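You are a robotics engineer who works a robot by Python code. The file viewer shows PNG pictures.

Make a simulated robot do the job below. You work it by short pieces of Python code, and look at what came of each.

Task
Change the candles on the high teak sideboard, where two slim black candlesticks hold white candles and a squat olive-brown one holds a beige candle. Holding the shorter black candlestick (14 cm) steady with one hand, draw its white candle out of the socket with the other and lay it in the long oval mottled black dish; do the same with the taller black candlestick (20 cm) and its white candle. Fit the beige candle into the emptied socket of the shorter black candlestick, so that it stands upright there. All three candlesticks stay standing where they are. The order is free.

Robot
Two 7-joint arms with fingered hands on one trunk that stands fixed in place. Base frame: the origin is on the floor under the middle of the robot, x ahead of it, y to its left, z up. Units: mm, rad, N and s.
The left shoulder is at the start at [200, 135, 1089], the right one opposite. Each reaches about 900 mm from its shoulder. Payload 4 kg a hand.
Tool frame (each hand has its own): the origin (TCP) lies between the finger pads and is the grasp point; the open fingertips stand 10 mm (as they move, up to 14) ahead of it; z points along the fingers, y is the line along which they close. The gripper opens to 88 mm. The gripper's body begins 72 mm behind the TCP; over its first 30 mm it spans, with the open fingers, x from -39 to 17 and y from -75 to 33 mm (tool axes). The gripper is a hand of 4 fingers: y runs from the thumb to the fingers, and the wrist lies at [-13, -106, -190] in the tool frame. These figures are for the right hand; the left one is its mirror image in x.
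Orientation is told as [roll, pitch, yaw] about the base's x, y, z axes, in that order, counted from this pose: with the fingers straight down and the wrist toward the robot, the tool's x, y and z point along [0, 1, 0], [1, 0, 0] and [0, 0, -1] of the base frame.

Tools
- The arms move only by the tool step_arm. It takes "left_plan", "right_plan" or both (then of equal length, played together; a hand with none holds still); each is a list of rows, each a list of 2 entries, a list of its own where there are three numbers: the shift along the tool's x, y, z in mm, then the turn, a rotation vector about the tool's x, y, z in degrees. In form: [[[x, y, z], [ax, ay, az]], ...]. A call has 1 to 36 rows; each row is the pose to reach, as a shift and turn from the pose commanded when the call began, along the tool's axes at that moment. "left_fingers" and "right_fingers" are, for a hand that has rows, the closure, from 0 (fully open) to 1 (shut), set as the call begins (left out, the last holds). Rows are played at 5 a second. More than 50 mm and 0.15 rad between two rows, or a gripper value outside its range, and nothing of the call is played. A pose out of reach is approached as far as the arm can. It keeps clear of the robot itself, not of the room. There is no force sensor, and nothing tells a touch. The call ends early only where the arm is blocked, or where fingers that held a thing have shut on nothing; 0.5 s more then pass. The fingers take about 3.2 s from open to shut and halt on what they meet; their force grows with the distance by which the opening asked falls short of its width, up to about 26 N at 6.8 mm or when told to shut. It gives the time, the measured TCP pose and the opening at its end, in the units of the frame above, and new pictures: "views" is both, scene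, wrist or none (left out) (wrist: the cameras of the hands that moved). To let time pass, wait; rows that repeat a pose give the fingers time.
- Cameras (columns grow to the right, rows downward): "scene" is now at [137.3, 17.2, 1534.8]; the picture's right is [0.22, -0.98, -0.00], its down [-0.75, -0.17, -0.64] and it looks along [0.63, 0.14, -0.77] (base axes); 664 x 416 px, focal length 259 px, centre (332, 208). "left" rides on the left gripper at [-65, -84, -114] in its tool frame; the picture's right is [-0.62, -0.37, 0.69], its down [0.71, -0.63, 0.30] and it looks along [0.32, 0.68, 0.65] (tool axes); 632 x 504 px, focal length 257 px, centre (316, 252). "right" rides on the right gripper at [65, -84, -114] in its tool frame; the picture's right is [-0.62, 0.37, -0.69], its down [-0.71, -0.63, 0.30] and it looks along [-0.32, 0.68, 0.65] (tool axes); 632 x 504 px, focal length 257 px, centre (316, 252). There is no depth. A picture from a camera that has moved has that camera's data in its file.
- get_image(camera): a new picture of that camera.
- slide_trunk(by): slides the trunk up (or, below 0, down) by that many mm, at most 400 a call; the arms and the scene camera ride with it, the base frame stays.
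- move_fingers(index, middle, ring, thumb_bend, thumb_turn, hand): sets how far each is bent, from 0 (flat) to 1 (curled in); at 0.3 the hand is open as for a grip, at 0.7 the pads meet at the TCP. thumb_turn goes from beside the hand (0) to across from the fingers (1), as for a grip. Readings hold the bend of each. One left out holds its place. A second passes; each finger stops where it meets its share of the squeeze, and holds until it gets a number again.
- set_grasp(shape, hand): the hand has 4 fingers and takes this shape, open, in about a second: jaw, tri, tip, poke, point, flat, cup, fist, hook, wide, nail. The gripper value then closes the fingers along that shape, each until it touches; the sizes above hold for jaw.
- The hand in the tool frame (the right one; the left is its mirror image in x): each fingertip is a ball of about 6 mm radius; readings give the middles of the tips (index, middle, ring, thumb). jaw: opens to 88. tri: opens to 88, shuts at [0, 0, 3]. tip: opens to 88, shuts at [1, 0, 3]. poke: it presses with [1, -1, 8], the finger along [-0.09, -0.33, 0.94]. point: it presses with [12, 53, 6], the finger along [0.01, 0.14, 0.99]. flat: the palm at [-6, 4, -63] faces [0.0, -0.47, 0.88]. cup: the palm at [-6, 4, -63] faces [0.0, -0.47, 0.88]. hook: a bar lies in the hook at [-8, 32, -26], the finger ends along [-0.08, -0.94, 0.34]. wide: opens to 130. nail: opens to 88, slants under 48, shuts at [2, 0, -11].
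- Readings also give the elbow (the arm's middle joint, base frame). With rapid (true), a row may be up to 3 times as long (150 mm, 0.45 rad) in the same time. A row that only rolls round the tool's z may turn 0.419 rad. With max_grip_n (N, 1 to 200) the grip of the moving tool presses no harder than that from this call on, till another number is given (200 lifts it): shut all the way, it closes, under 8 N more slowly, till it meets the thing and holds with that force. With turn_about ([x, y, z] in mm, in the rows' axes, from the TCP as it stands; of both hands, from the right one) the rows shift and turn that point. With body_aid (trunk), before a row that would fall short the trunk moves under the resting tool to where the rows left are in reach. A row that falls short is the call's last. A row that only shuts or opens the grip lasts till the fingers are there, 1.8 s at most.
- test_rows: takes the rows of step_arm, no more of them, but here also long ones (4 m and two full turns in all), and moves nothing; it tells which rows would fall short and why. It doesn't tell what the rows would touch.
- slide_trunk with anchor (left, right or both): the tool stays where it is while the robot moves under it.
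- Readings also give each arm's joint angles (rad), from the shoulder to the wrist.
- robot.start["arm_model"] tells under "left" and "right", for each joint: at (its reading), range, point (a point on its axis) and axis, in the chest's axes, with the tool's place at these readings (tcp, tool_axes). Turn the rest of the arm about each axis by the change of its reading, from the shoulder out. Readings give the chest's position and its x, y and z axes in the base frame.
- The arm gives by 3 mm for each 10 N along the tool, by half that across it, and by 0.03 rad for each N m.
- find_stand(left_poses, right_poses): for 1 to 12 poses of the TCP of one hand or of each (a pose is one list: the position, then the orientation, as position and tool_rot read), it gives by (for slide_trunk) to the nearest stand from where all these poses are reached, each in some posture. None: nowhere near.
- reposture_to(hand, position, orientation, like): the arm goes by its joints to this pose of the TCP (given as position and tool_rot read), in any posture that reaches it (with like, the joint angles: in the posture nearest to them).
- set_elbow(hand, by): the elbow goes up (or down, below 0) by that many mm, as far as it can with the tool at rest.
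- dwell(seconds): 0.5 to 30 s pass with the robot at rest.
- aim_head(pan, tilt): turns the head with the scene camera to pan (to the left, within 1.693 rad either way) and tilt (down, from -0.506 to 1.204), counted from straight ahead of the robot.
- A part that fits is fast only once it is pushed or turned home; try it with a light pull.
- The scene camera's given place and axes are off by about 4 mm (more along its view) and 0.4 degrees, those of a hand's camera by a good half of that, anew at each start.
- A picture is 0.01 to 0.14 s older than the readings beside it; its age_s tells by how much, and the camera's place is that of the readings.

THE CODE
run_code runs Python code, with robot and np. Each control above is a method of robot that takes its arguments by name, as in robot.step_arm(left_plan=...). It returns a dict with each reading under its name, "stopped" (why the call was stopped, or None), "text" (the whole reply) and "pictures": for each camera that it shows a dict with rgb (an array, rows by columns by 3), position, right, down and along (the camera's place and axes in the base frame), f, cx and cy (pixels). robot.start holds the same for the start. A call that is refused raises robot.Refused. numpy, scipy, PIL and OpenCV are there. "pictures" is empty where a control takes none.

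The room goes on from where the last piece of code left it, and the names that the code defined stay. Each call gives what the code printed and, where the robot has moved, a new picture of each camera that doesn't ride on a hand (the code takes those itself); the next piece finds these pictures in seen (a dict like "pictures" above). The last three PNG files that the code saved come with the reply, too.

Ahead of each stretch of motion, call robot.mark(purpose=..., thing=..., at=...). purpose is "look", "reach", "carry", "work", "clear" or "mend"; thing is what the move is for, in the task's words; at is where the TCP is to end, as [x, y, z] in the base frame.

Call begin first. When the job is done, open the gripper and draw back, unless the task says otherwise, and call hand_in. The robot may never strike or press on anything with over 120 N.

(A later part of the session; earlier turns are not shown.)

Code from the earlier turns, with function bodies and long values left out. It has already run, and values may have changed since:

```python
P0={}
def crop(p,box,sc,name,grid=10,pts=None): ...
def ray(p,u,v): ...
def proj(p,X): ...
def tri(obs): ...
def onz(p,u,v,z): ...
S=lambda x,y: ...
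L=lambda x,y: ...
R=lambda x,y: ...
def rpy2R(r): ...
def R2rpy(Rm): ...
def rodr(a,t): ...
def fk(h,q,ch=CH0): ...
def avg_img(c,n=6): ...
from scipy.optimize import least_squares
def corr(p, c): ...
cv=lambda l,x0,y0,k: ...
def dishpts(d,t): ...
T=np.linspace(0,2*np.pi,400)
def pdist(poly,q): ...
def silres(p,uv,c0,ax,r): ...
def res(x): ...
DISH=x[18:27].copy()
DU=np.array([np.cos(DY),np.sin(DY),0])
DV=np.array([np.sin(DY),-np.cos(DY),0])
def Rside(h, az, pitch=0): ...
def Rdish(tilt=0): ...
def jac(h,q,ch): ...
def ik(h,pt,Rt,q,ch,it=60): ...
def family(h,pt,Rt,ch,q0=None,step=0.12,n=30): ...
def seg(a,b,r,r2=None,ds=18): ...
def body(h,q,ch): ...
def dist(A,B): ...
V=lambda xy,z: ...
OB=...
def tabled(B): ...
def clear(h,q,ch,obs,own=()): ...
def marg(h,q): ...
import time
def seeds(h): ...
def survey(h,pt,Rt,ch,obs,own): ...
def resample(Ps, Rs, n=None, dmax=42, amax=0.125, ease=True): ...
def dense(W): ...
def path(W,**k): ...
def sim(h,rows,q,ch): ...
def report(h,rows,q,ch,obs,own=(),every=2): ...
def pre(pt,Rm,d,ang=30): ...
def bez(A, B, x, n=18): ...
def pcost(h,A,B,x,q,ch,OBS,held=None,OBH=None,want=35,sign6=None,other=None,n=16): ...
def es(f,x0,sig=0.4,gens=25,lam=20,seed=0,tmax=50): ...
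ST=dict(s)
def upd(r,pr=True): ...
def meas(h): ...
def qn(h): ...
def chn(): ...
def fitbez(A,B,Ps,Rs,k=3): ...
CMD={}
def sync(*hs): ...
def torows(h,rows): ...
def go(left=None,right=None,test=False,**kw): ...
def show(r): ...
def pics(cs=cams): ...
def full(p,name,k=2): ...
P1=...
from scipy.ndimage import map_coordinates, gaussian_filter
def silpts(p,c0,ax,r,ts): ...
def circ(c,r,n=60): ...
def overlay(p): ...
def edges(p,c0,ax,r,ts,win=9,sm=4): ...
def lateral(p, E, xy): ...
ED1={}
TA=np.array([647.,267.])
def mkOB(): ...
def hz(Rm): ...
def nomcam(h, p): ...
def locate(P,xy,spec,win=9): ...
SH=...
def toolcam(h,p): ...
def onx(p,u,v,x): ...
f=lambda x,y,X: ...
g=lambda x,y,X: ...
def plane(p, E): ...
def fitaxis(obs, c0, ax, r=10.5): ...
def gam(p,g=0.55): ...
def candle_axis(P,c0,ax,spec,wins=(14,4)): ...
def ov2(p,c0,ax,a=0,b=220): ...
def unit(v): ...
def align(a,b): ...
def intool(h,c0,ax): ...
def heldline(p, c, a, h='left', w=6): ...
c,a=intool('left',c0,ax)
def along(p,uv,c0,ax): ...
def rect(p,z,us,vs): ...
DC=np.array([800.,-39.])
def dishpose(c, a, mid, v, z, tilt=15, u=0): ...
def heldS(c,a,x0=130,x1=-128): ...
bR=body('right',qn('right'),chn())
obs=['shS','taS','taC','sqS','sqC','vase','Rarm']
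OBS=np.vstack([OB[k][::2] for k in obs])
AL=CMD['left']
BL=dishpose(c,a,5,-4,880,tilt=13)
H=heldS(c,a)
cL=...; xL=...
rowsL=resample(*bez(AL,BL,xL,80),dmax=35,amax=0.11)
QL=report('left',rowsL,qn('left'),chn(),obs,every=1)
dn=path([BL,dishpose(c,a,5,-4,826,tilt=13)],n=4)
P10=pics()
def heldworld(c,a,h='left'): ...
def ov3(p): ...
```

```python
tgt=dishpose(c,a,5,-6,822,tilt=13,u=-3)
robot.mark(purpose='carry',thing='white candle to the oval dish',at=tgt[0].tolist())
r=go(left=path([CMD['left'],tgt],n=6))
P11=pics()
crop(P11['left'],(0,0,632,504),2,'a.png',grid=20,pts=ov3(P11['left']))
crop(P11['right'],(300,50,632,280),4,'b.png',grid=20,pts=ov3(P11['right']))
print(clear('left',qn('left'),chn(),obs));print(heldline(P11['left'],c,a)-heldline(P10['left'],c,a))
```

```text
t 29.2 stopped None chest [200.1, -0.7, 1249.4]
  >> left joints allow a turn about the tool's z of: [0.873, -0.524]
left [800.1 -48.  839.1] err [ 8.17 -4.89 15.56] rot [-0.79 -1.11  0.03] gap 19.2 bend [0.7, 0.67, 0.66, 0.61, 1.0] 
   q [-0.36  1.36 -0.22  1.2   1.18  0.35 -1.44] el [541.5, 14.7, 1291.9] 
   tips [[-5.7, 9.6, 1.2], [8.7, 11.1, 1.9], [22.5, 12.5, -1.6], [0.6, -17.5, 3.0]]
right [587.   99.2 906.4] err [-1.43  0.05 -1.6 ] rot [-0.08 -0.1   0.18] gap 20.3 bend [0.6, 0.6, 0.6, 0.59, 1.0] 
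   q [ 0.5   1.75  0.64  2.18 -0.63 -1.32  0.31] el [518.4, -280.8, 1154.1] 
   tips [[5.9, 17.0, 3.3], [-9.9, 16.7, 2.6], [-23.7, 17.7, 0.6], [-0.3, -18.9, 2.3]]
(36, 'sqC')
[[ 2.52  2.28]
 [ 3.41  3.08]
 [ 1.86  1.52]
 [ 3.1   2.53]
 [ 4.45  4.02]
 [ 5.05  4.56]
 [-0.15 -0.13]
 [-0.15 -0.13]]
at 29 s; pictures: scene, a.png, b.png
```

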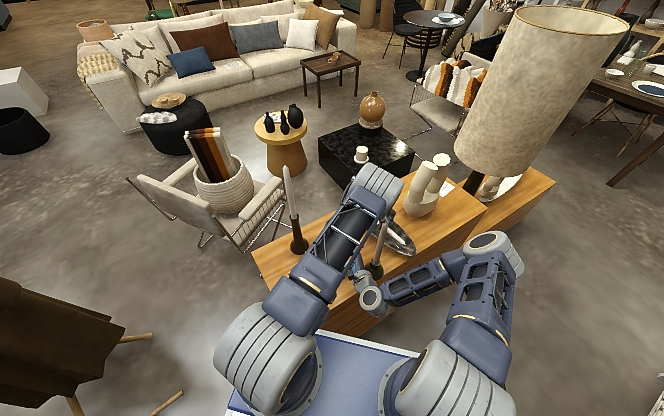

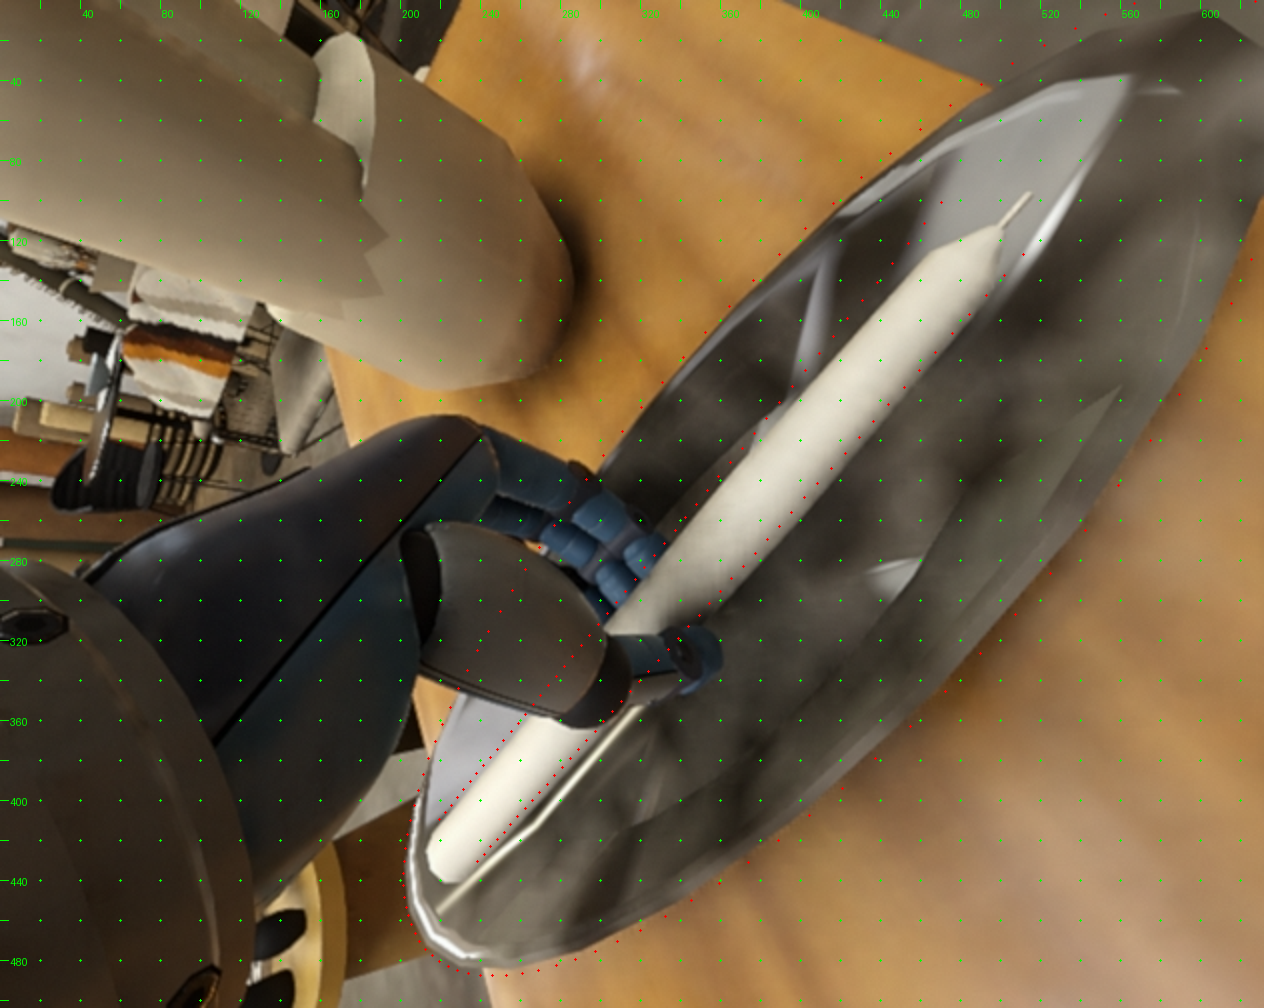

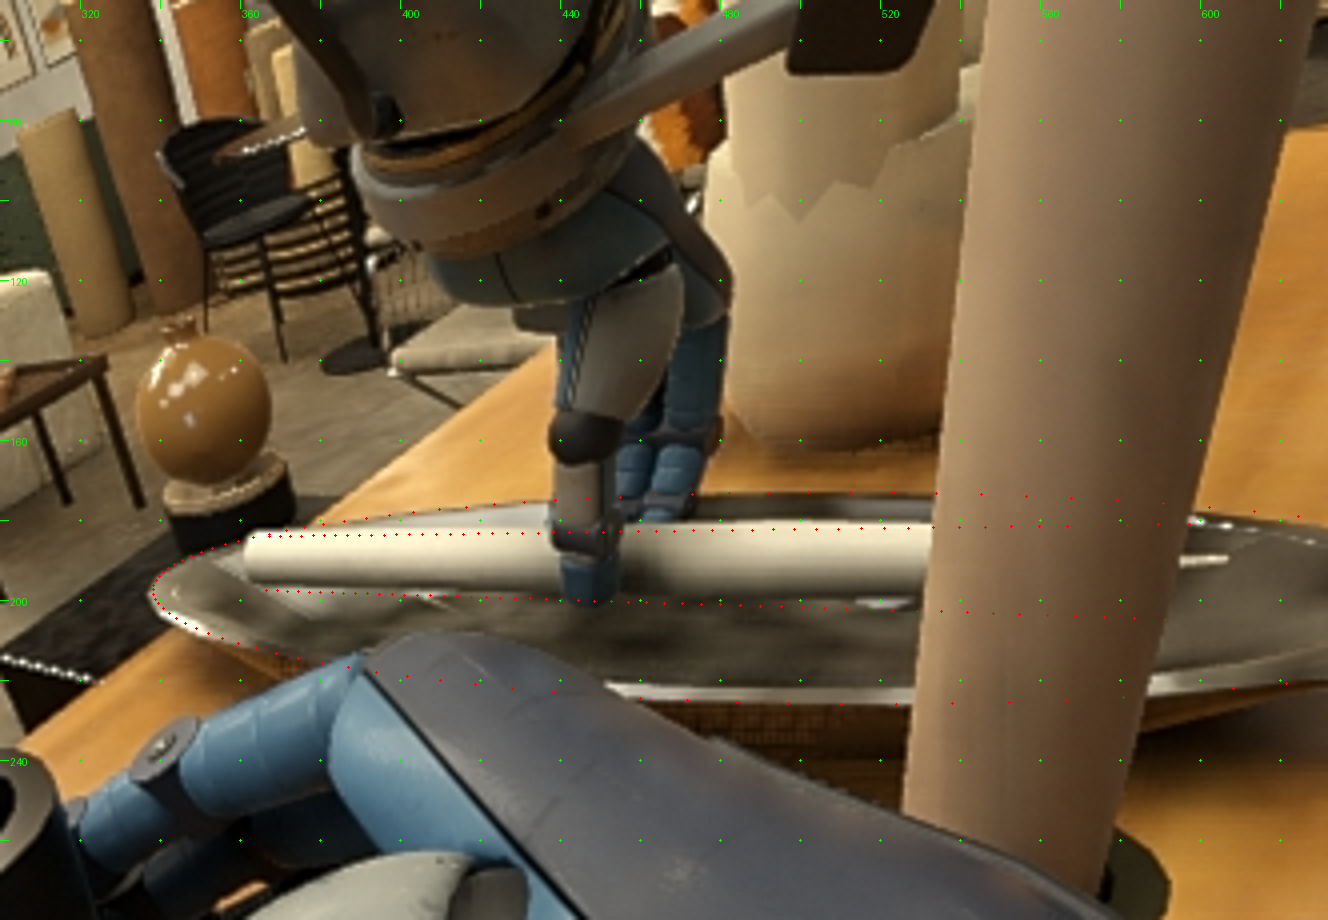

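```python
pm,Rm_=meas('left');print((np.array(ST['left_fingertips'])@Rm_.T+pm-V(DC,0))@np.c_[DU,DV,[0,0,1]])
tgt=(CMD['left'][0]+[3,-2,18],CMD['left'][1])
robot.mark(purpose='mend',thing='white candle to the oval dish',at=tgt[0].tolist())
r=go(left=path([CMD['left'],tgt],n=3))
P12=pics()
crop(P12['left'],(0,0,632,504),2,'a.png',grid=20,pts=ov3(P12['left']))
crop(P12['right'],(300,50,632,280),4,'b.png',grid=20,pts=ov3(P12['right']))
print(heldline(P12['left'],c,a)-heldline(P10['left'],c,a))
pm,Rm_=meas('left');print((np.array(ST['left_fingertips'])@Rm_.T+pm-V(DC,0))@np.c_[DU,DV,[0,0,1]])
```

```text
[[-13.13  14.42 835.79]
 [  1.21  16.48 835.29]
 [ 14.77  19.26 838.9 ]
 [ -5.59 -12.13 839.73]]
t 30.3 stopped None chest [202.1, 0.1, 1247.2]
  >> left joints allow a turn about the tool's z of: [0.873, -0.698]
left [796.  -47.3 843.7] err [ 1.07 -2.19  2.16] rot [-0.12 -0.4  -0.16] gap 17.1 bend [0.64, 0.64, 0.64, 0.63, 1.0] 
   q [-0.39  1.35 -0.26  1.22  1.2   0.38 -1.43] el [536.6, 4.9, 1291.5] 
   tips [[-6.2, 14.4, 2.6], [9.4, 13.9, 2.8], [23.3, 12.8, 0.1], [0.0, -13.7, 2.4]]
right [587.1  99.1 906.5] err [-1.33 -0.05 -1.5 ] rot [-0.13 -0.08  0.18] gap 20.3 bend [0.6, 0.6, 0.6, 0.59, 1.0] 
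   q [ 0.5   1.75  0.64  2.19 -0.63 -1.32  0.31] el [517.7, -282.2, 1154.2] 
   tips [[5.9, 17.0, 3.3], [-9.9, 16.7, 2.6], [-22.9, 17.4, 0.5], [-0.3, -18.9, 2.3]]
[[-0.59 -0.54]
 [-0.59 -0.54]
 [-0.46 -0.38]
 [ 0.    0.  ]
 [ 3.56  3.22]
 [ 4.31  3.89]
 [-0.62 -0.51]
 [-1.08 -0.89]]
[[-15.75  15.01 837.79]
 [ -0.15  15.34 838.25]
 [ 13.65  15.62 841.61]
 [ -8.28 -11.99 844.36]]
at 30 s; pictures: scene, a.png, b.png
```

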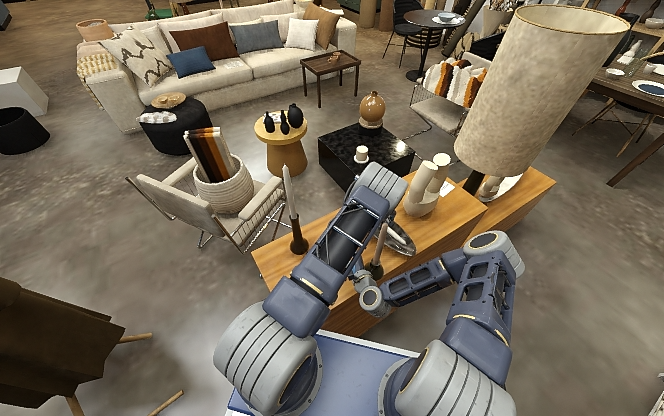

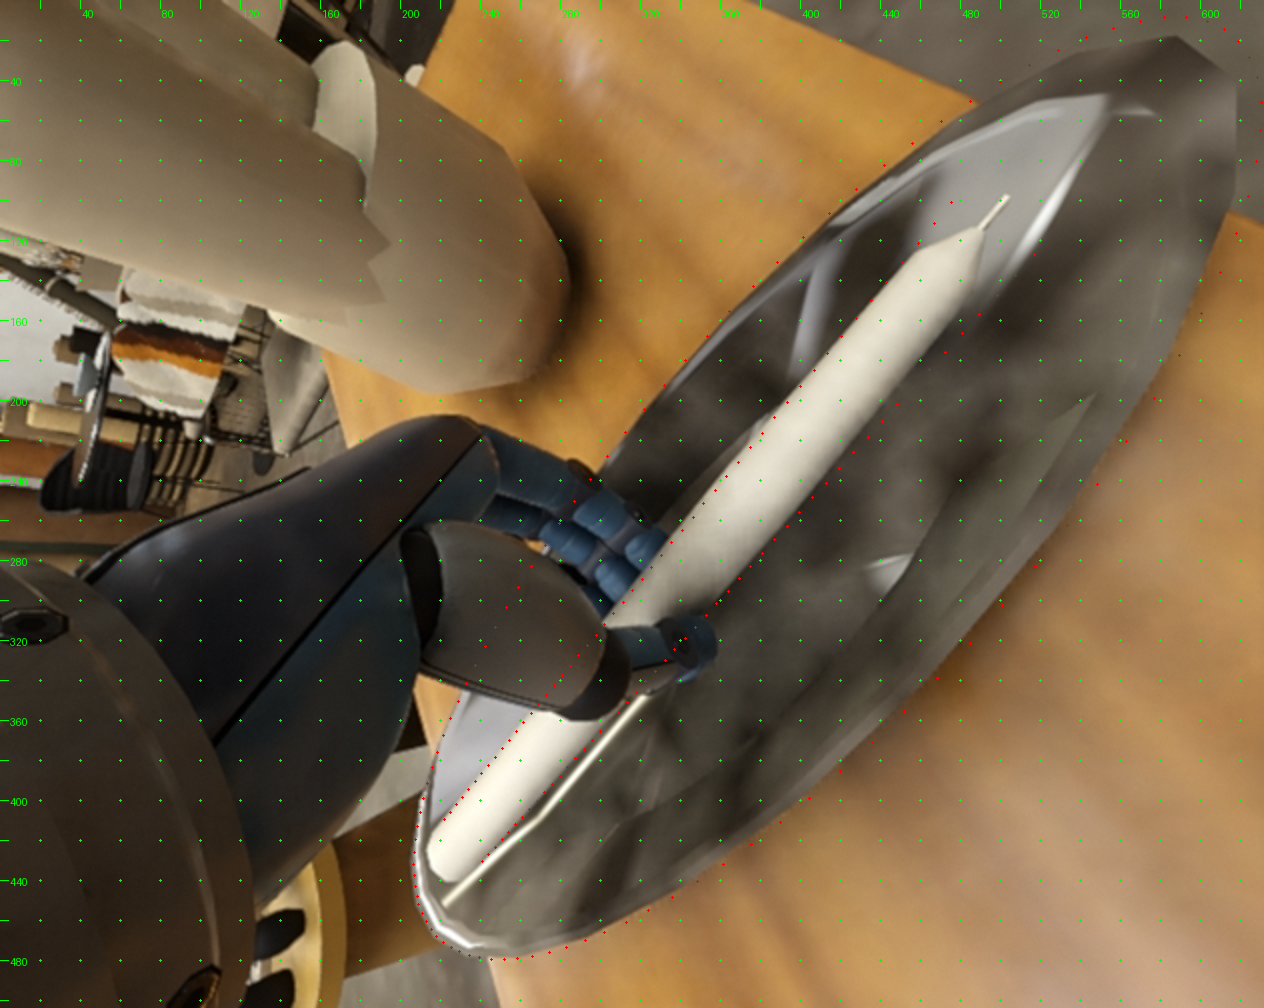

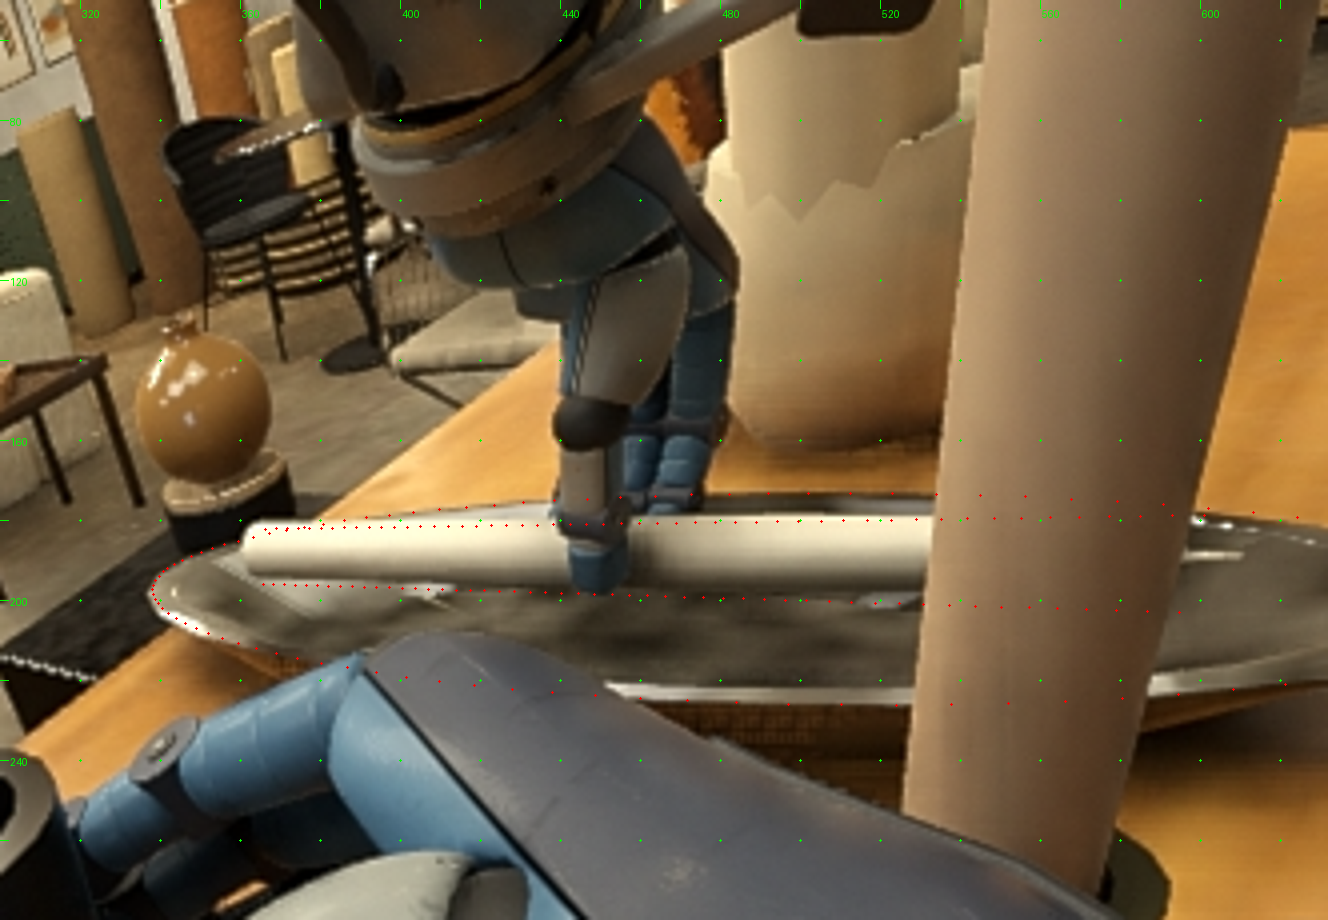

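```python
def fitgen(obs,c0,ax,r=10.5):
    ax=unit(ax);e1=unit(np.cross(ax,[0.1,0.2,1] if abs(ax[2])<.8 else [1,0,0]));e2=np.cross(ax,e1)
    mk=lambda y:(c0+y[0]*e1+y[1]*e2,unit(ax+y[2]*e1/100+y[3]*e2/100))
    so=least_squares(lambda y:[silres(p,q,*mk(y),y[4]) for p,E in obs for q in E]+[(y[4]-r)],[0,0,0,0,r],loss='soft_l1',f_scale=0.4)
    return (*mk(so.x),so.x[4],so.fun)
def gen_axis(P,c0,ax,spec,wins=(6,3)):
    for w in wins:
        ob_=[(P[c],edges(P[c],c0,ax,10.5,np.linspace(a,b,60),w if c!='scene' else 2)) for c,a,b in spec]
        c0,ax,rr_,fu=fitgen(ob_,c0,ax)
    print('axis',c0,ax*100,'r',round(rr_,2),'maxres',np.abs(fu).max().round(2));return c0,ax
DM=np.c_[DU,DV,[0,0,1]]
cw,aw=heldworld(c,a)
for P_,dz in((P11,-3),(P12,0)):
    c1,a1=gen_axis(P_,cw+[0,0,dz],aw,[('left',25,65),('left',-115,-75),('right',-110,-30),('right',25,65)])
    print((c1-V(DC,0))@DM,a1@DM*100)
intool('left',c1,a1)
for dt in(-6,-9,-13):
    Q_=rodr(DU,np.radians(dt));tg=(c1+Q_@(CMD['left'][0]-c1),Q_@CMD['left'][1])
    report('left',path([CMD['left'],tg],n=4),qn('left'),chn(),obs,every=9)
```

```text
axis [793.25 -44.98 843.22] [-60.82 -79.38   0.2 ] r 10.34 maxres 2.6
[ -8.85  -1.71 843.22] [-100.     0.1    0.2]
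axis [793.85 -45.42 844.93] [-57.89 -81.48  -3.03] r 10.56 maxres 3.46
[ -8.84  -0.97 844.93] [-99.89   3.71  -3.03]
in tool [ 0.   -3.05 -0.57] [-99.57   8.88  -2.48]
0 [795. -45. 842.] [-0.37  1.35 -0.23  1.23  1.22  0.36 -1.47] m0.71  (37, 'sqC') el [ 539.   13. 1292.] wr [ 750.    1. 1049.]
3 [795. -45. 842.] [-0.21  1.32  0.03  1.3   1.37  0.19 -1.83] m0.74  (47, 'sqC') el [ 551.   59. 1302.] wr [ 736.   11. 1043.]
0 [795. -45. 842.] [-0.36  1.34 -0.21  1.24  1.23  0.34 -1.5 ] m0.72  (38, 'sqC') el [ 540.   17. 1294.] wr [ 748.    2. 1049.]
3 [795. -45. 842.] [ 0.05  1.37  0.43  1.34  1.25 -0.07 -2.03] m0.69  (51, 'sqC') el [ 561.  136. 1287.] wr [ 728.   18. 1039.]
0 [795. -45. 842.] [-0.34  1.34 -0.17  1.25  1.25  0.32 -1.55] m0.72  (39, 'sqC') el [ 542.   22. 1296.] wr [ 746.    4. 1048.]
3 [796. -46. 842.] [ 0.24  1.48  0.73  1.39  0.98 -0.25 -2.05] m0.58  (42, 'taC') el [ 558.  198. 1252.] wr [ 717.   26. 1032.]
at 30 s; pictures: none, as the robot has not moved
```

```python
def edges(p,c0,ax,r,ts,win=9,pol=0):
    img=gaussian_filter(p['rgb'].astype(float),(0.6,0.6,0));out=[]
    LL=silpts(p,c0,ax,r,ts)
    for li,line in enumerate(LL):
        inward=(LL[1-li]-line).mean(0)
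        ok=(line[:,0]>4)&(line[:,0]<img.shape[1]-4)&(line[:,1]>4)&(line[:,1]<img.shape[0]-4);line=line[ok]
        d=line[-1]-line[0];d/=np.linalg.norm(d);nn=np.array([-d[1],d[0]]);nn*=np.sign(nn@inward);offs=np.arange(-win,win+.01,0.2)
        X=line[:,None,:]+offs[None,:,None]*nn
        I=np.stack([map_coordinates(img[...,k],[X[...,1]-.5,X[...,0]-.5],order=3,mode='nearest') for k in range(3)],-1)
        if pol or POL: G=np.maximum(0,np.gradient(I.mean(2),axis=1))
        else: G=np.linalg.norm(np.gradient(I,axis=1),axis=2)
        G=G/(G.max(1,keepdims=True)+2)
        u=((line-line[0])@d);u/=u[-1];best=(-1,0,0);N=len(offs)
        for i in range(N):
            idx=np.round(i+(np.arange(N)[:,None]-i)*u[None,:]).astype(int)
            sc=G[np.arange(len(u))[None,:],idx].mean(1);j=sc.argmax()
            if sc[j]>best[0]:best=(sc[j],i,j)
        out+=[line[0]+offs[best[1]]*nn,line[-1]+offs[best[2]]*nn]
    return np.array(out)
POL=0
cw,aw=heldworld(c,a)
cc=CMD['left'][0]+CMD['left'][1]@c
Q_=rodr(DU,np.radians(-6.5));tg=(cc+Q_@(CMD['left'][0]-cc),Q_@CMD['left'][1])
robot.mark(purpose='carry',thing='white candle to the oval dish',at=tg[0].tolist())
r=go(left=path([CMD['left'],tg],n=4))
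P13=pics(['left','right'])
robot.mark(purpose='clear',thing='white candle in the oval dish',at=tg[0].tolist())
r=go(left=[CMD['left']],left_fingers=0.68)
P14=pics(['left','right'])
crop(P14['left'],(0,0,632,504),2,'a.png',grid=20,pts=ov3(P14['left']))
crop(P13['right'],(300,120,632,250),4,'b.png',grid=20,pts=ov3(P13['right']))
crop(P14['right'],(300,120,632,250),4,'c.png',grid=20,pts=ov3(P14['right']))
```

```text
t 31.4 stopped None chest [202.1, 0.2, 1247.5]
  >> left joints allow a turn about the tool's z of: [1.047, -1.92]
left [796.  -45.3 844.8] err [ 1.22 -0.31  3.03] rot [-0.05 -0.13 -0.06] gap 16.1 bend [0.64, 0.64, 0.64, 0.63, 1.0] 
   q [-0.18  1.31  0.08  1.32  1.4   0.15 -1.89] el [550.0, 69.7, 1305.1] 
   tips [[-5.6, 13.3, 3.6], [9.6, 13.4, 3.4], [23.3, 12.8, 0.1], [0.1, -15.1, 2.5]]
right [587.3  99.1 906.5] err [-1.13 -0.05 -1.5 ] rot [-0.13 -0.08  0.18] gap 20.1 bend [0.6, 0.6, 0.6, 0.58, 1.0] 
   q [ 0.5   1.75  0.64  2.19 -0.63 -1.32  0.31] el [517.7, -282.2, 1154.2] 
   tips [[5.9, 17.0, 3.3], [-9.7, 16.3, 3.8], [-24.0, 17.0, 0.2], [-0.3, -18.9, 2.3]]
t 32.6 stopped None chest [202.1, 0.2, 1247.5]
  >> left joints allow a turn about the tool's z of: [1.047, -1.92]
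left [797.4 -46.6 843.8] err [ 2.62 -1.61  2.03] rot [-0.13 -0.14 -0.11] gap 28.2 bend [0.57, 0.58, 0.57, 0.57, 1.0] 
   q [-0.18  1.31  0.08  1.32  1.4   0.16 -1.89] el [550.0, 69.7, 1305.1] 
   tips [[-5.0, 19.6, 2.6], [9.0, 18.7, 3.9], [23.2, 19.4, 0.0], [-0.1, -21.1, 3.5]]
right [587.2  99.2 906.5] err [-1.23  0.05 -1.5 ] rot [-0.13 -0.08  0.18] gap 20.1 bend [0.6, 0.6, 0.6, 0.58, 1.0] 
   q [ 0.5   1.75  0.64  2.19 -0.63 -1.32  0.31] el [517.7, -282.2, 1154.2] 
   tips [[5.9, 17.0, 3.3], [-9.7, 16.3, 3.8], [-24.0, 17.0, 0.2], [-0.3, -18.9, 2.3]]
at 33 s; pictures: scene, a.png, b.png, c.png
```

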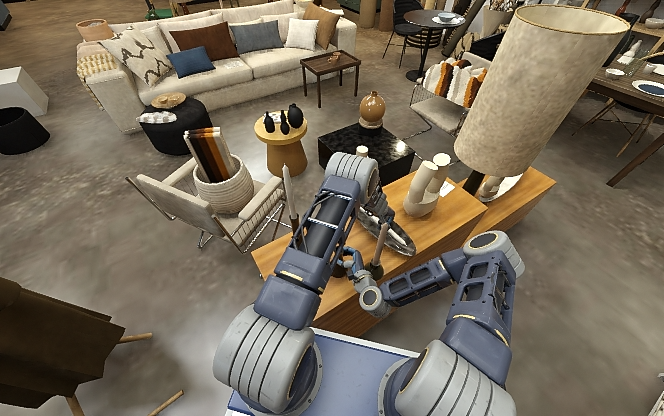

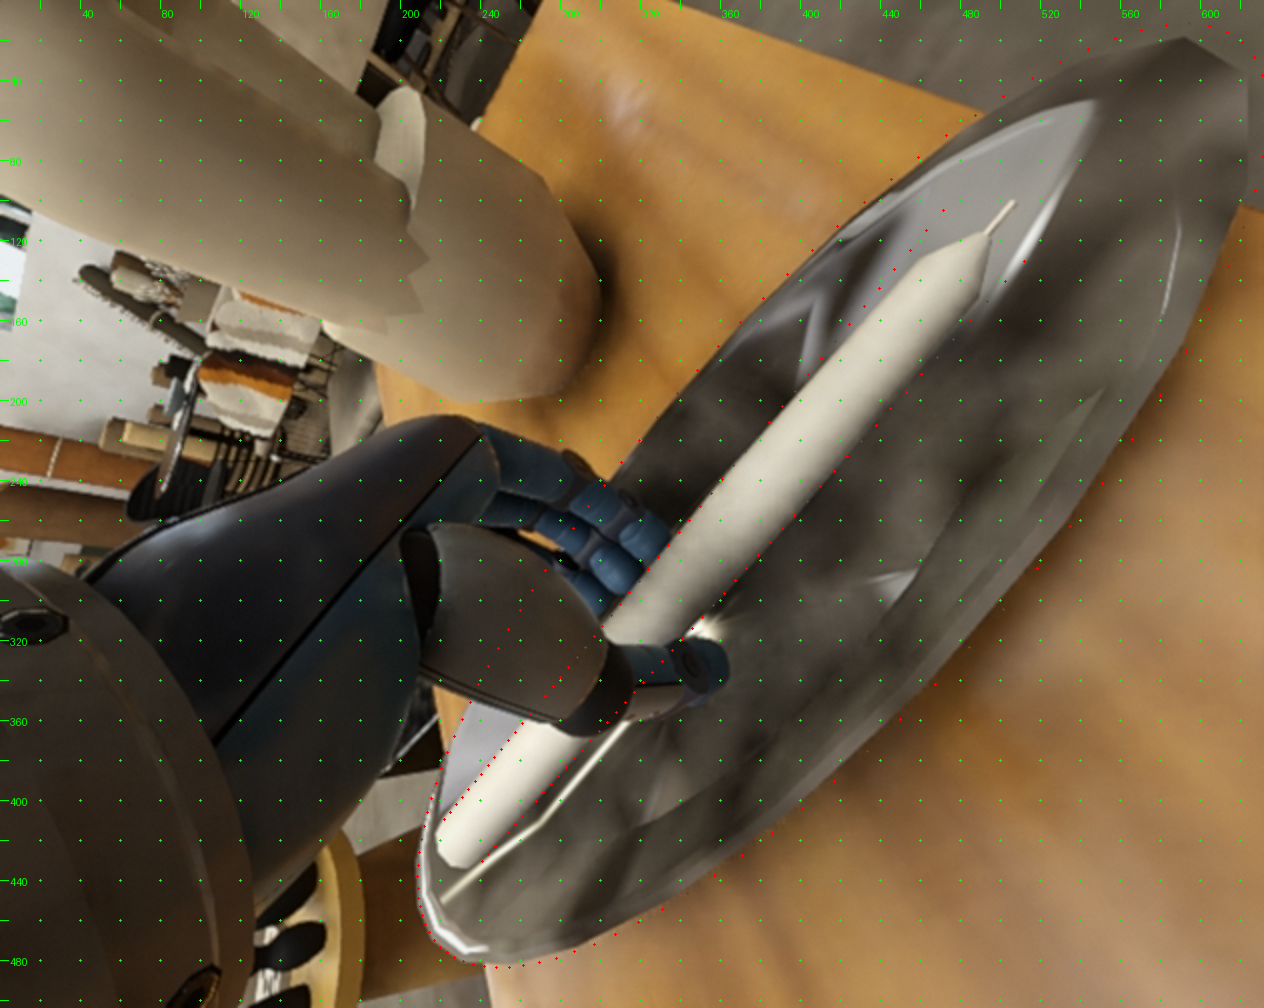

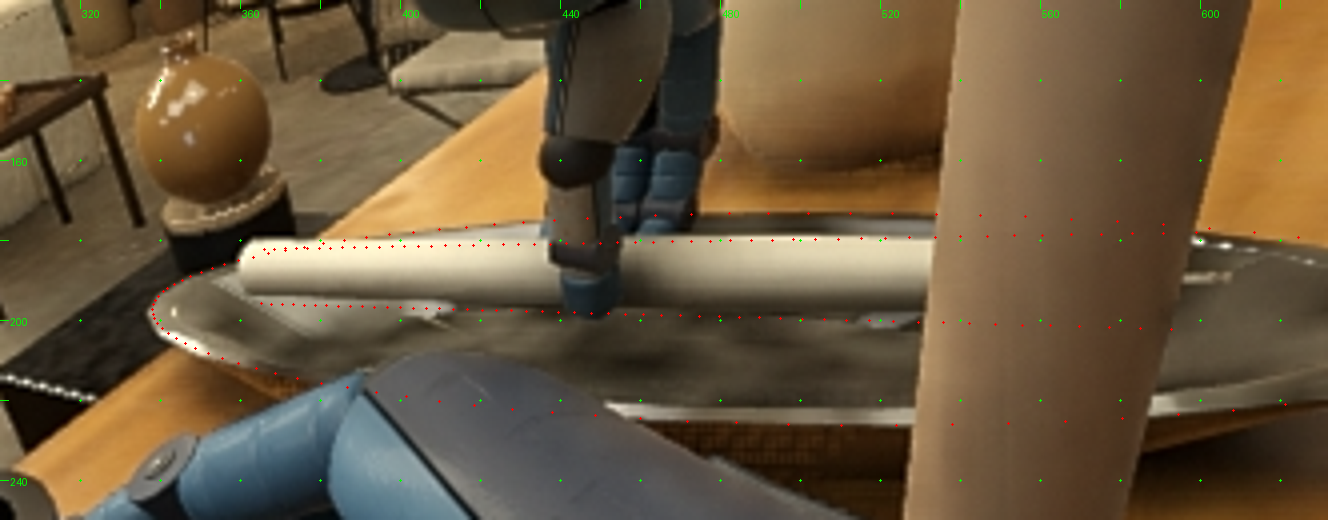

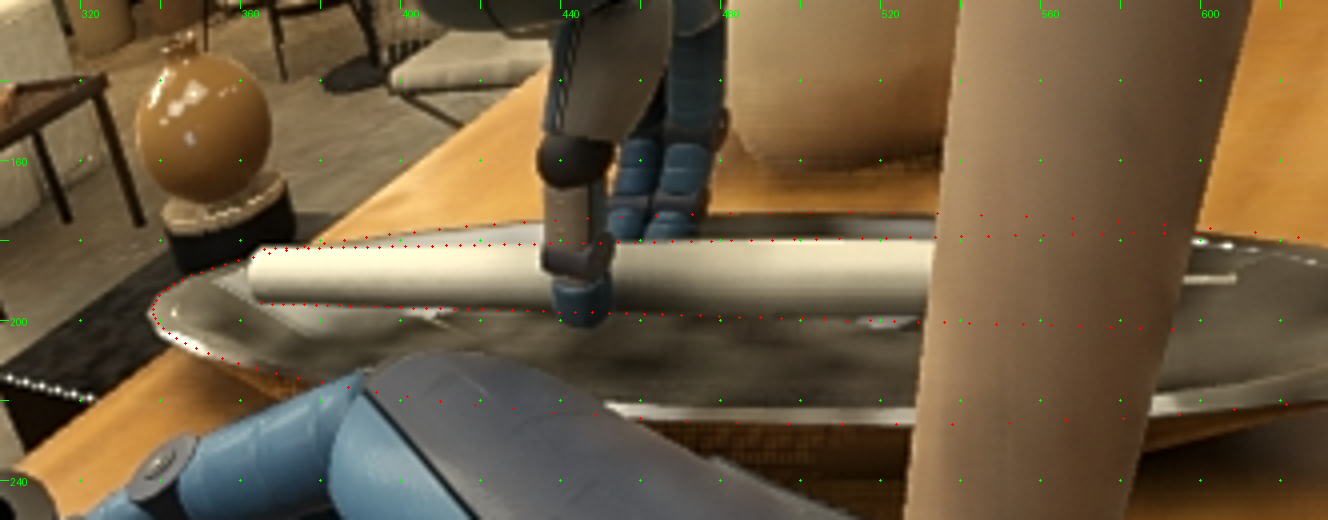

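```python
POL=1
E0=heldline(P14['left'],c,a,w=9)
for i in range(2):
    time.sleep(0.8)
    p=robot.get_image(camera='left')['pictures']['left'];print((heldline(p,c,a,w=9)-E0)[:,0])
P15=pics(['left','right'])
cw,aw=heldworld(c,a)
for P_ in (P13,P14,P15):
    c1,a1=gen_axis(P_,cw,aw,[('left',25,65),('left',-115,-75),('right',-110,-30),('right',25,65)],wins=(8,3))
    print((c1-V(DC,0))@DM,a1@DM*100);intool('left',c1,a1)
crop(P14['left'],(260,220,420,380),5,'a.png');crop(P15['left'],(260,220,420,380),5,'b.png')
```

```text
[0. 0. 0. 0. 0. 0. 0. 0.]
[-0.15  0.    0.    0.   -0.15  0.15  0.    0.  ]
axis [791.82 -42.09 851.02] [-61.76 -78.64   1.16] r 9.11 maxres 2.33
[ -7.43  -4.61 851.02] [-99.99  -1.09   1.16]
in tool [ 0.   -7.93 -6.39] [-99.8    3.38  -5.34]
axis [792.19 -42.38 850.2 ] [-61.38 -78.94  -0.16] r 9.41 maxres 3.92
[ -7.44  -4.13 850.2 ] [-100.     -0.61   -0.16]
in tool [ 0.   -7.36 -5.62] [-99.84   4.    -4.08]
axis [792.76 -42.82 848.9 ] [-61.24 -79.05  -0.6 ] r 9.12 maxres 3.16
[ -7.44  -3.41 848.9 ] [-100.     -0.43   -0.6 ]
in tool [ 0.   -6.5  -4.41] [-99.84   4.23  -3.66]
at 33 s; pictures: a.png, b.png
```

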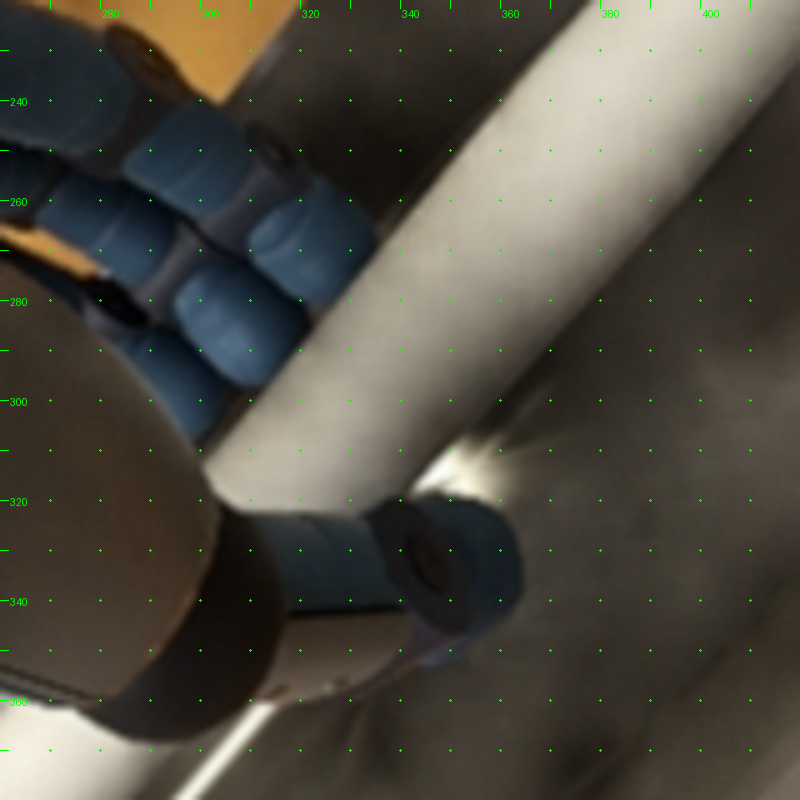

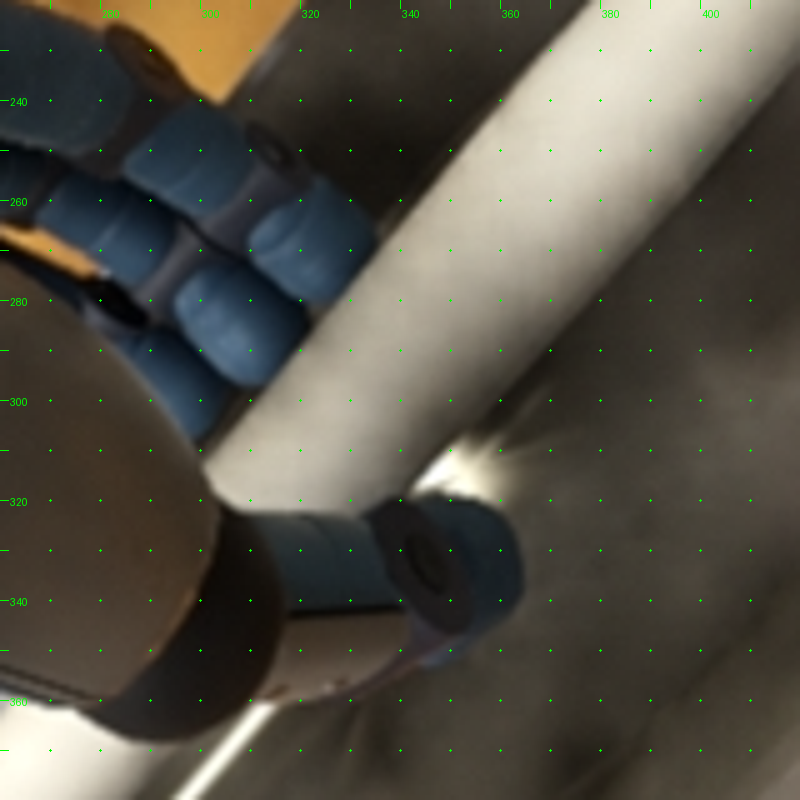

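```python
POL=0
p,Rm=CMD['left']
rowsL=[(p+[0,0,d_],Rm) for d_ in(4,12,24,38,48)]
robot.mark(purpose='clear',thing='white candle in the oval dish; shorter black candlestick',at=rowsL[-1][0].tolist())
r=go(left=rowsL,right=[CMD['right']]*5,left_fingers=0.35,right_fingers=0.05)
time.sleep(2.0)
P16=pics()
crop(P16['left'],(0,0,632,504),2,'a.png',grid=20)
crop(P16['right'],(0,0,632,504),2,'b.png',grid=20,pts=proj(P16['right'],circ(V(SH,941),17)))
```

```text
t 34.0 stopped None chest [202.0, 0.2, 1247.5]
  >> left joints allow a turn about the tool's z of: [1.222, -2.094]
  >> right joints allow a turn about the tool's z of: [1.92, -4.363]
left [796.  -45.7 890.2] err [ 1.22 -0.71  0.43] rot [-0.03 -0.37 -0.13] gap 56.4 bend [0.45, 0.44, 0.44, 0.44, 0.99] 
   q [-0.21  1.19  0.02  1.41  1.34  0.19 -1.79] el [540.1, 61.2, 1349.0] 
   tips [[-4.6, 33.7, 2.3], [9.3, 34.2, 2.6], [23.1, 34.6, 0.6], [0.2, -34.9, 2.4]]
right [587.1  99.1 906.6] err [-1.33 -0.05 -1.4 ] rot [-0.13 -0.08  0.18] gap 81.1 bend [0.32, 0.32, 0.32, 0.33, 0.98] 
   q [ 0.5   1.75  0.64  2.19 -0.63 -1.32  0.31] el [517.7, -282.2, 1154.2] 
   tips [[4.7, 47.0, 3.1], [-8.3, 46.4, 2.6], [-22.4, 47.6, 0.1], [0.6, -49.3, 1.5]]
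at 34 s; pictures: scene, a.png, b.png
```

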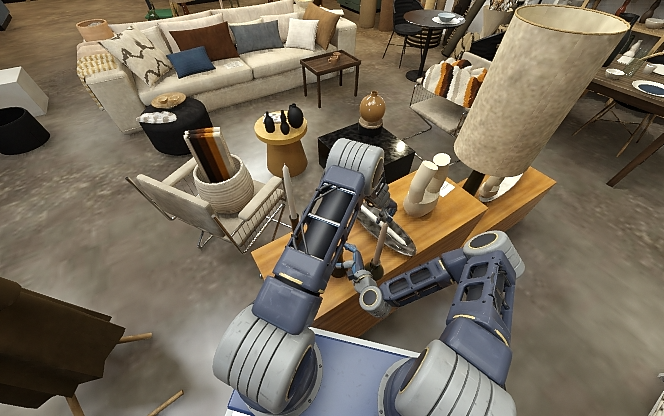

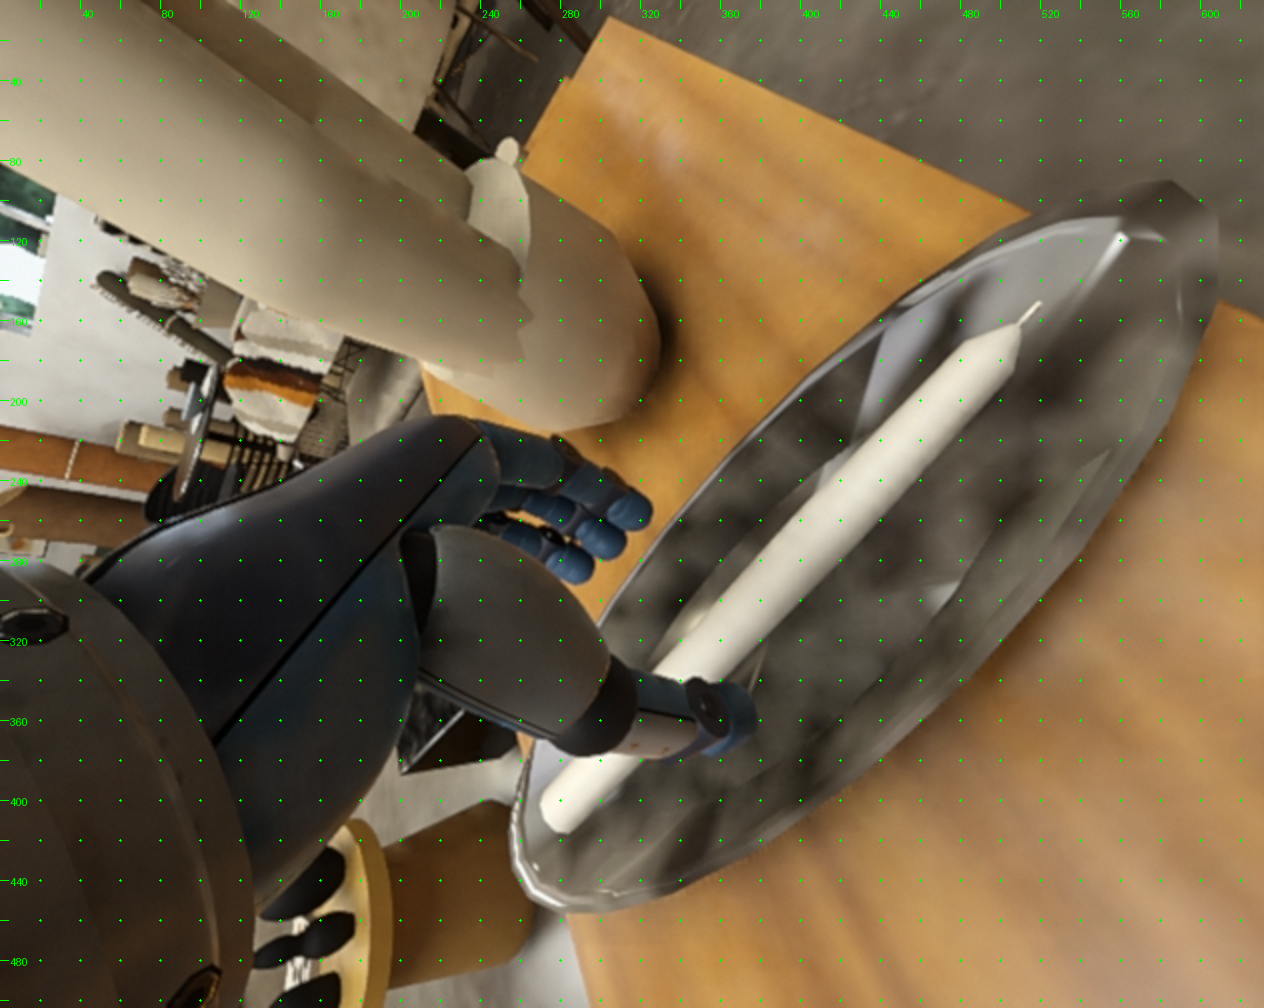

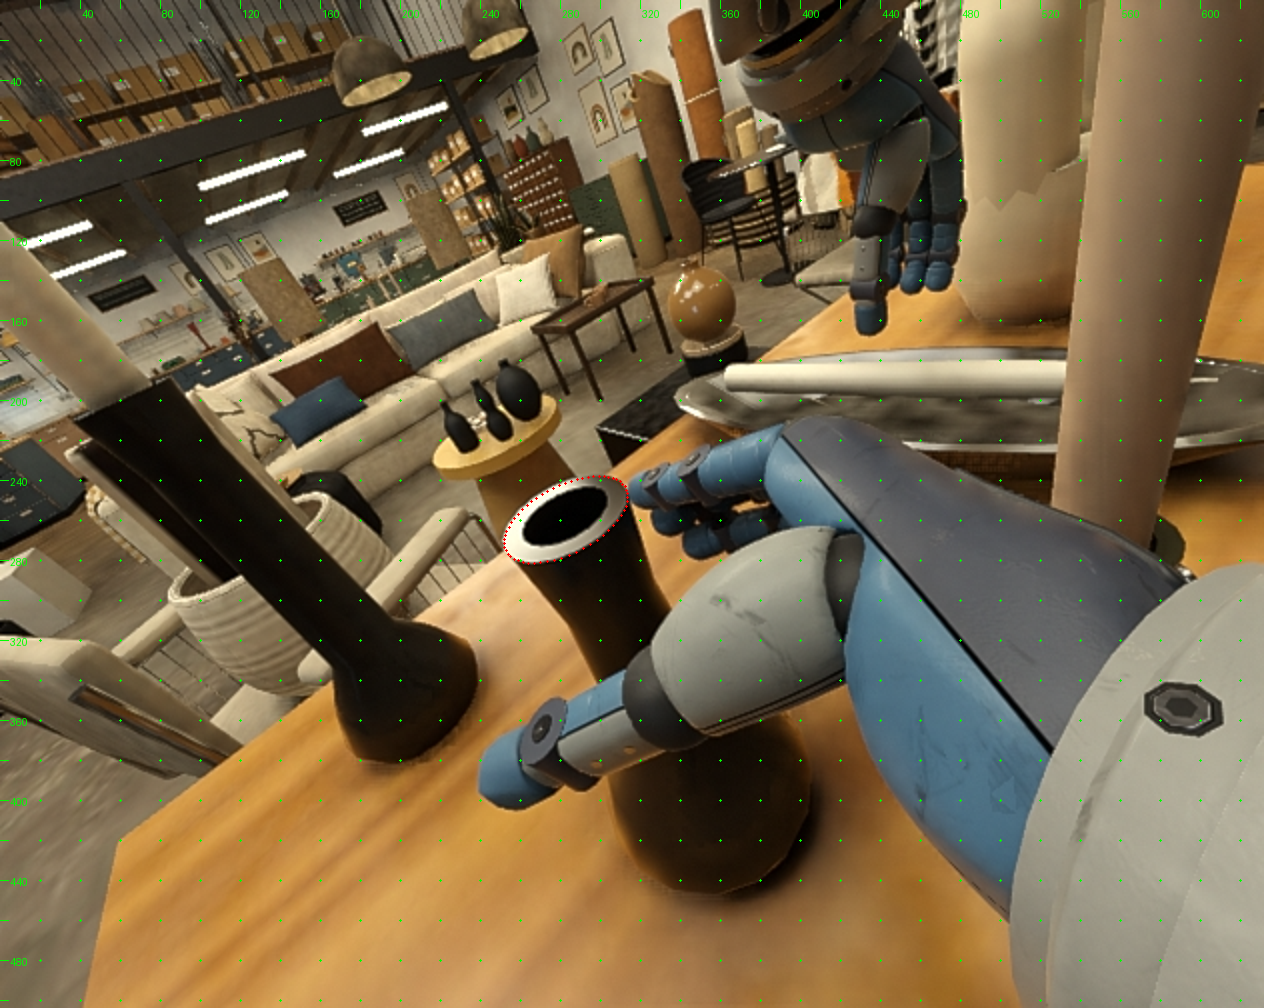

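```python
oT=[(P1['left'],ED1['left','tall']),(P16['right'],edges(P16['right'],V(TA,0),[0,0,1],10.5,np.linspace(1004,1040,60),6)),(P1['right'],edges(P1['right'],V(TA,0),[0,0,1],10.5,np.linspace(1002,1012,30),4))]
N=[];b=[]
for p,E in oT:
    m,w,nn=lateral(p,E,TA);print(m,w,nn);N.append(nn);b.append(m.mean())
dT=np.linalg.lstsq(np.array(N),np.array(b),rcond=None)[0];print(TA+dT)
TA=TA+dT;mkOB()
OB['dish']=np.vstack([seg(V(DC,842)-135*DU,V(DC,842)+125*DU,11,ds=8)]+[seg(V(DC,822)-130*DU+k*DV,V(DC,822)+130*DU+k*DV,11,ds=10) for k in(-45,45)])
RH2=Rside('right',72,20);pRH2=V(TA,966)+1*hz(RH2)
RL2=Rside('left',-80);pL2=V(TA,1104)-2.5*hz(RL2)
bR=body('right',qn('right'),chn());OB['Rarm']=np.vstack([bR['arm'],bR['hand'],bR['fing']])
obs=['shS','taS','taC','sqS','sqC','vase','dish']
OBS=np.vstack([OB[k][::2] for k in obs+['Rarm']])
AL=CMD['left'];BL=(pre(pL2,RL2,50,20),RL2)
x0=np.array([-0.5,-0.5,2.5,0,0,0, -1.5,0,1,0,0,0])
cL,xL=es(lambda x:pcost('left',AL,BL,x,qn('left'),chn(),OBS,sign6=5,want=50,n=22),x0,sig=0.4,gens=70,tmax=45);print(cL,xL)
rowsL=resample(*bez(AL,BL,xL,80));QL=report('left',rowsL,qn('left'),chn(),obs+['Rarm'],every=1)
```

```text
[0.43 0.38] [21.5  20.91] [-0.05  1.  ]
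[1.06 1.08] [20.39 20.68] [-0.83  0.56]
[0.39 0.78] [19.92 22.16] [-0.8  0.6]
[646.23 267.35]
10.8759259656343 [ 0.15 -1.79  1.86  0.96  0.33  0.78 -3.6   1.41  0.35  0.29  2.37  0.91]
0 [792. -48. 905.] [-0.27  1.16 -0.06  1.42  1.31  0.24 -1.65] m0.90  (55, 'dish') el [ 534.   44. 1358.] wr [ 732.    8. 1107.]
1 [782. -51. 935.] [-0.35  1.09 -0.16  1.48  1.28  0.3  -1.47] m0.97  (55, 'sqC') el [ 519.   26. 1383.] wr [ 726.    4. 1138.]
2 [765. -47. 967.] [-0.4   1.   -0.24  1.57  1.25  0.35 -1.3 ] m1.00  (48, 'sqC') el [ 502.   18. 1412.] wr [ 715.    9. 1171.]
3 [745. -37. 994.] [-0.42  0.92 -0.28  1.67  1.25  0.39 -1.2 ] m0.90  (46, 'sqC') el [ 486.   20. 1439.] wr [ 699.   22. 1198.]
4 [ 722.  -22. 1015.] [-0.4   0.83 -0.29  1.77  1.26  0.42 -1.14] m0.79  (45, 'sqC') el [ 472.   31. 1464.] wr [ 680.   43. 1219.]
5 [ 696.   -3. 1033.] [-0.37  0.75 -0.3   1.88  1.29  0.45 -1.12] m0.69  (45, 'sqC') el [ 459.   47. 1487.] wr [ 658.   69. 1236.]
6 [ 670.   20. 1048.] [-0.32  0.68 -0.3   1.99  1.33  0.48 -1.12] m0.58  (47, 'sqC') el [ 446.   66. 1506.] wr [ 634.  100. 1248.]
7 [ 643.   46. 1060.] [-0.25  0.61 -0.3   2.09  1.38  0.52 -1.15] m0.47  (66, 'sqC') el [ 433.   87. 1522.] wr [ 607.  134. 1256.]
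8 [ 617.   74. 1069.] [-0.17  0.56 -0.32  2.19  1.42  0.57 -1.18] m0.38  (60, 'taC') el [ 422.  109. 1534.] wr [ 578.  171. 1260.]
9 [ 591.  103. 1077.] [-0.08  0.53 -0.34  2.27  1.44  0.65 -1.22] m0.29  (47, 'taC') el [ 413.  130. 1542.] wr [ 549.  210. 1262.]
10 [ 567.  135. 1082.] [ 0.02  0.51 -0.38  2.33  1.45  0.73 -1.26] m0.23  (55, 'taC') el [ 407.  153. 1545.] wr [ 518.  250. 1260.]
11 [ 546.  168. 1086.] [ 0.13  0.52 -0.42  2.37  1.44  0.84 -1.29] m0.19  (47, 'taC') el [ 405.  178. 1544.] wr [ 487.  292. 1255.]
12 [ 528.  201. 1088.] [ 0.26  0.55 -0.46  2.38  1.41  0.96 -1.33] m0.19  (50, 'taC') el [ 407.  206. 1537.] wr [ 458.  333. 1246.]
13 [ 518.  232. 1090.] [ 0.38  0.61 -0.48  2.35  1.4   1.08 -1.35] m0.21  (55, 'taC') el [ 411.  237. 1525.] wr [ 433.  372. 1234.]
14 [ 514.  259. 1091.] [ 0.49  0.68 -0.48  2.3   1.39  1.21 -1.37] m0.26  (65, 'taC') el [ 415.  268. 1508.] wr [ 415.  406. 1218.]
15 [ 520.  280. 1093.] [ 0.58  0.75 -0.46  2.24  1.41  1.33 -1.37] m0.32  (64, 'taC') el [ 418.  296. 1490.] wr [ 406.  433. 1199.]
16 [ 532.  296. 1094.] [ 0.64  0.82 -0.42  2.17  1.43  1.43 -1.37] m0.40  (58, 'taC') el [ 421.  319. 1470.] wr [ 406.  453. 1178.]
17 [ 549.  306. 1096.] [ 0.69  0.88 -0.37  2.1   1.47  1.52 -1.37] m0.47  (49, 'taC') el [ 424.  337. 1450.] wr [ 415.  467. 1156.]
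18 [ 571.  312. 1098.] [ 0.72  0.95 -0.3   2.01  1.51  1.6  -1.36] m0.41  (41, 'taC') el [ 428.  351. 1430.] wr [ 432.  476. 1134.]
19 [ 595.  314. 1101.] [ 0.74  1.01 -0.24  1.93  1.55  1.67 -1.34] m0.34  (36, 'taC') el [ 434.  361. 1409.] wr [ 456.  480. 1112.]
20 [ 613.  314. 1103.] [ 0.75  1.05 -0.19  1.86  1.58  1.7  -1.33] m0.30  (38, 'taC') el [ 439.  365. 1396.] wr [ 474.  482. 1098.]
21 [ 621.  313. 1104.] [ 0.75  1.07 -0.17  1.83  1.59  1.72 -1.33] m0.29  (40, 'taC') el [ 441.  367. 1389.] wr [ 484.  482. 1091.]
at 34 s; pictures: none, as the robot has not moved
```

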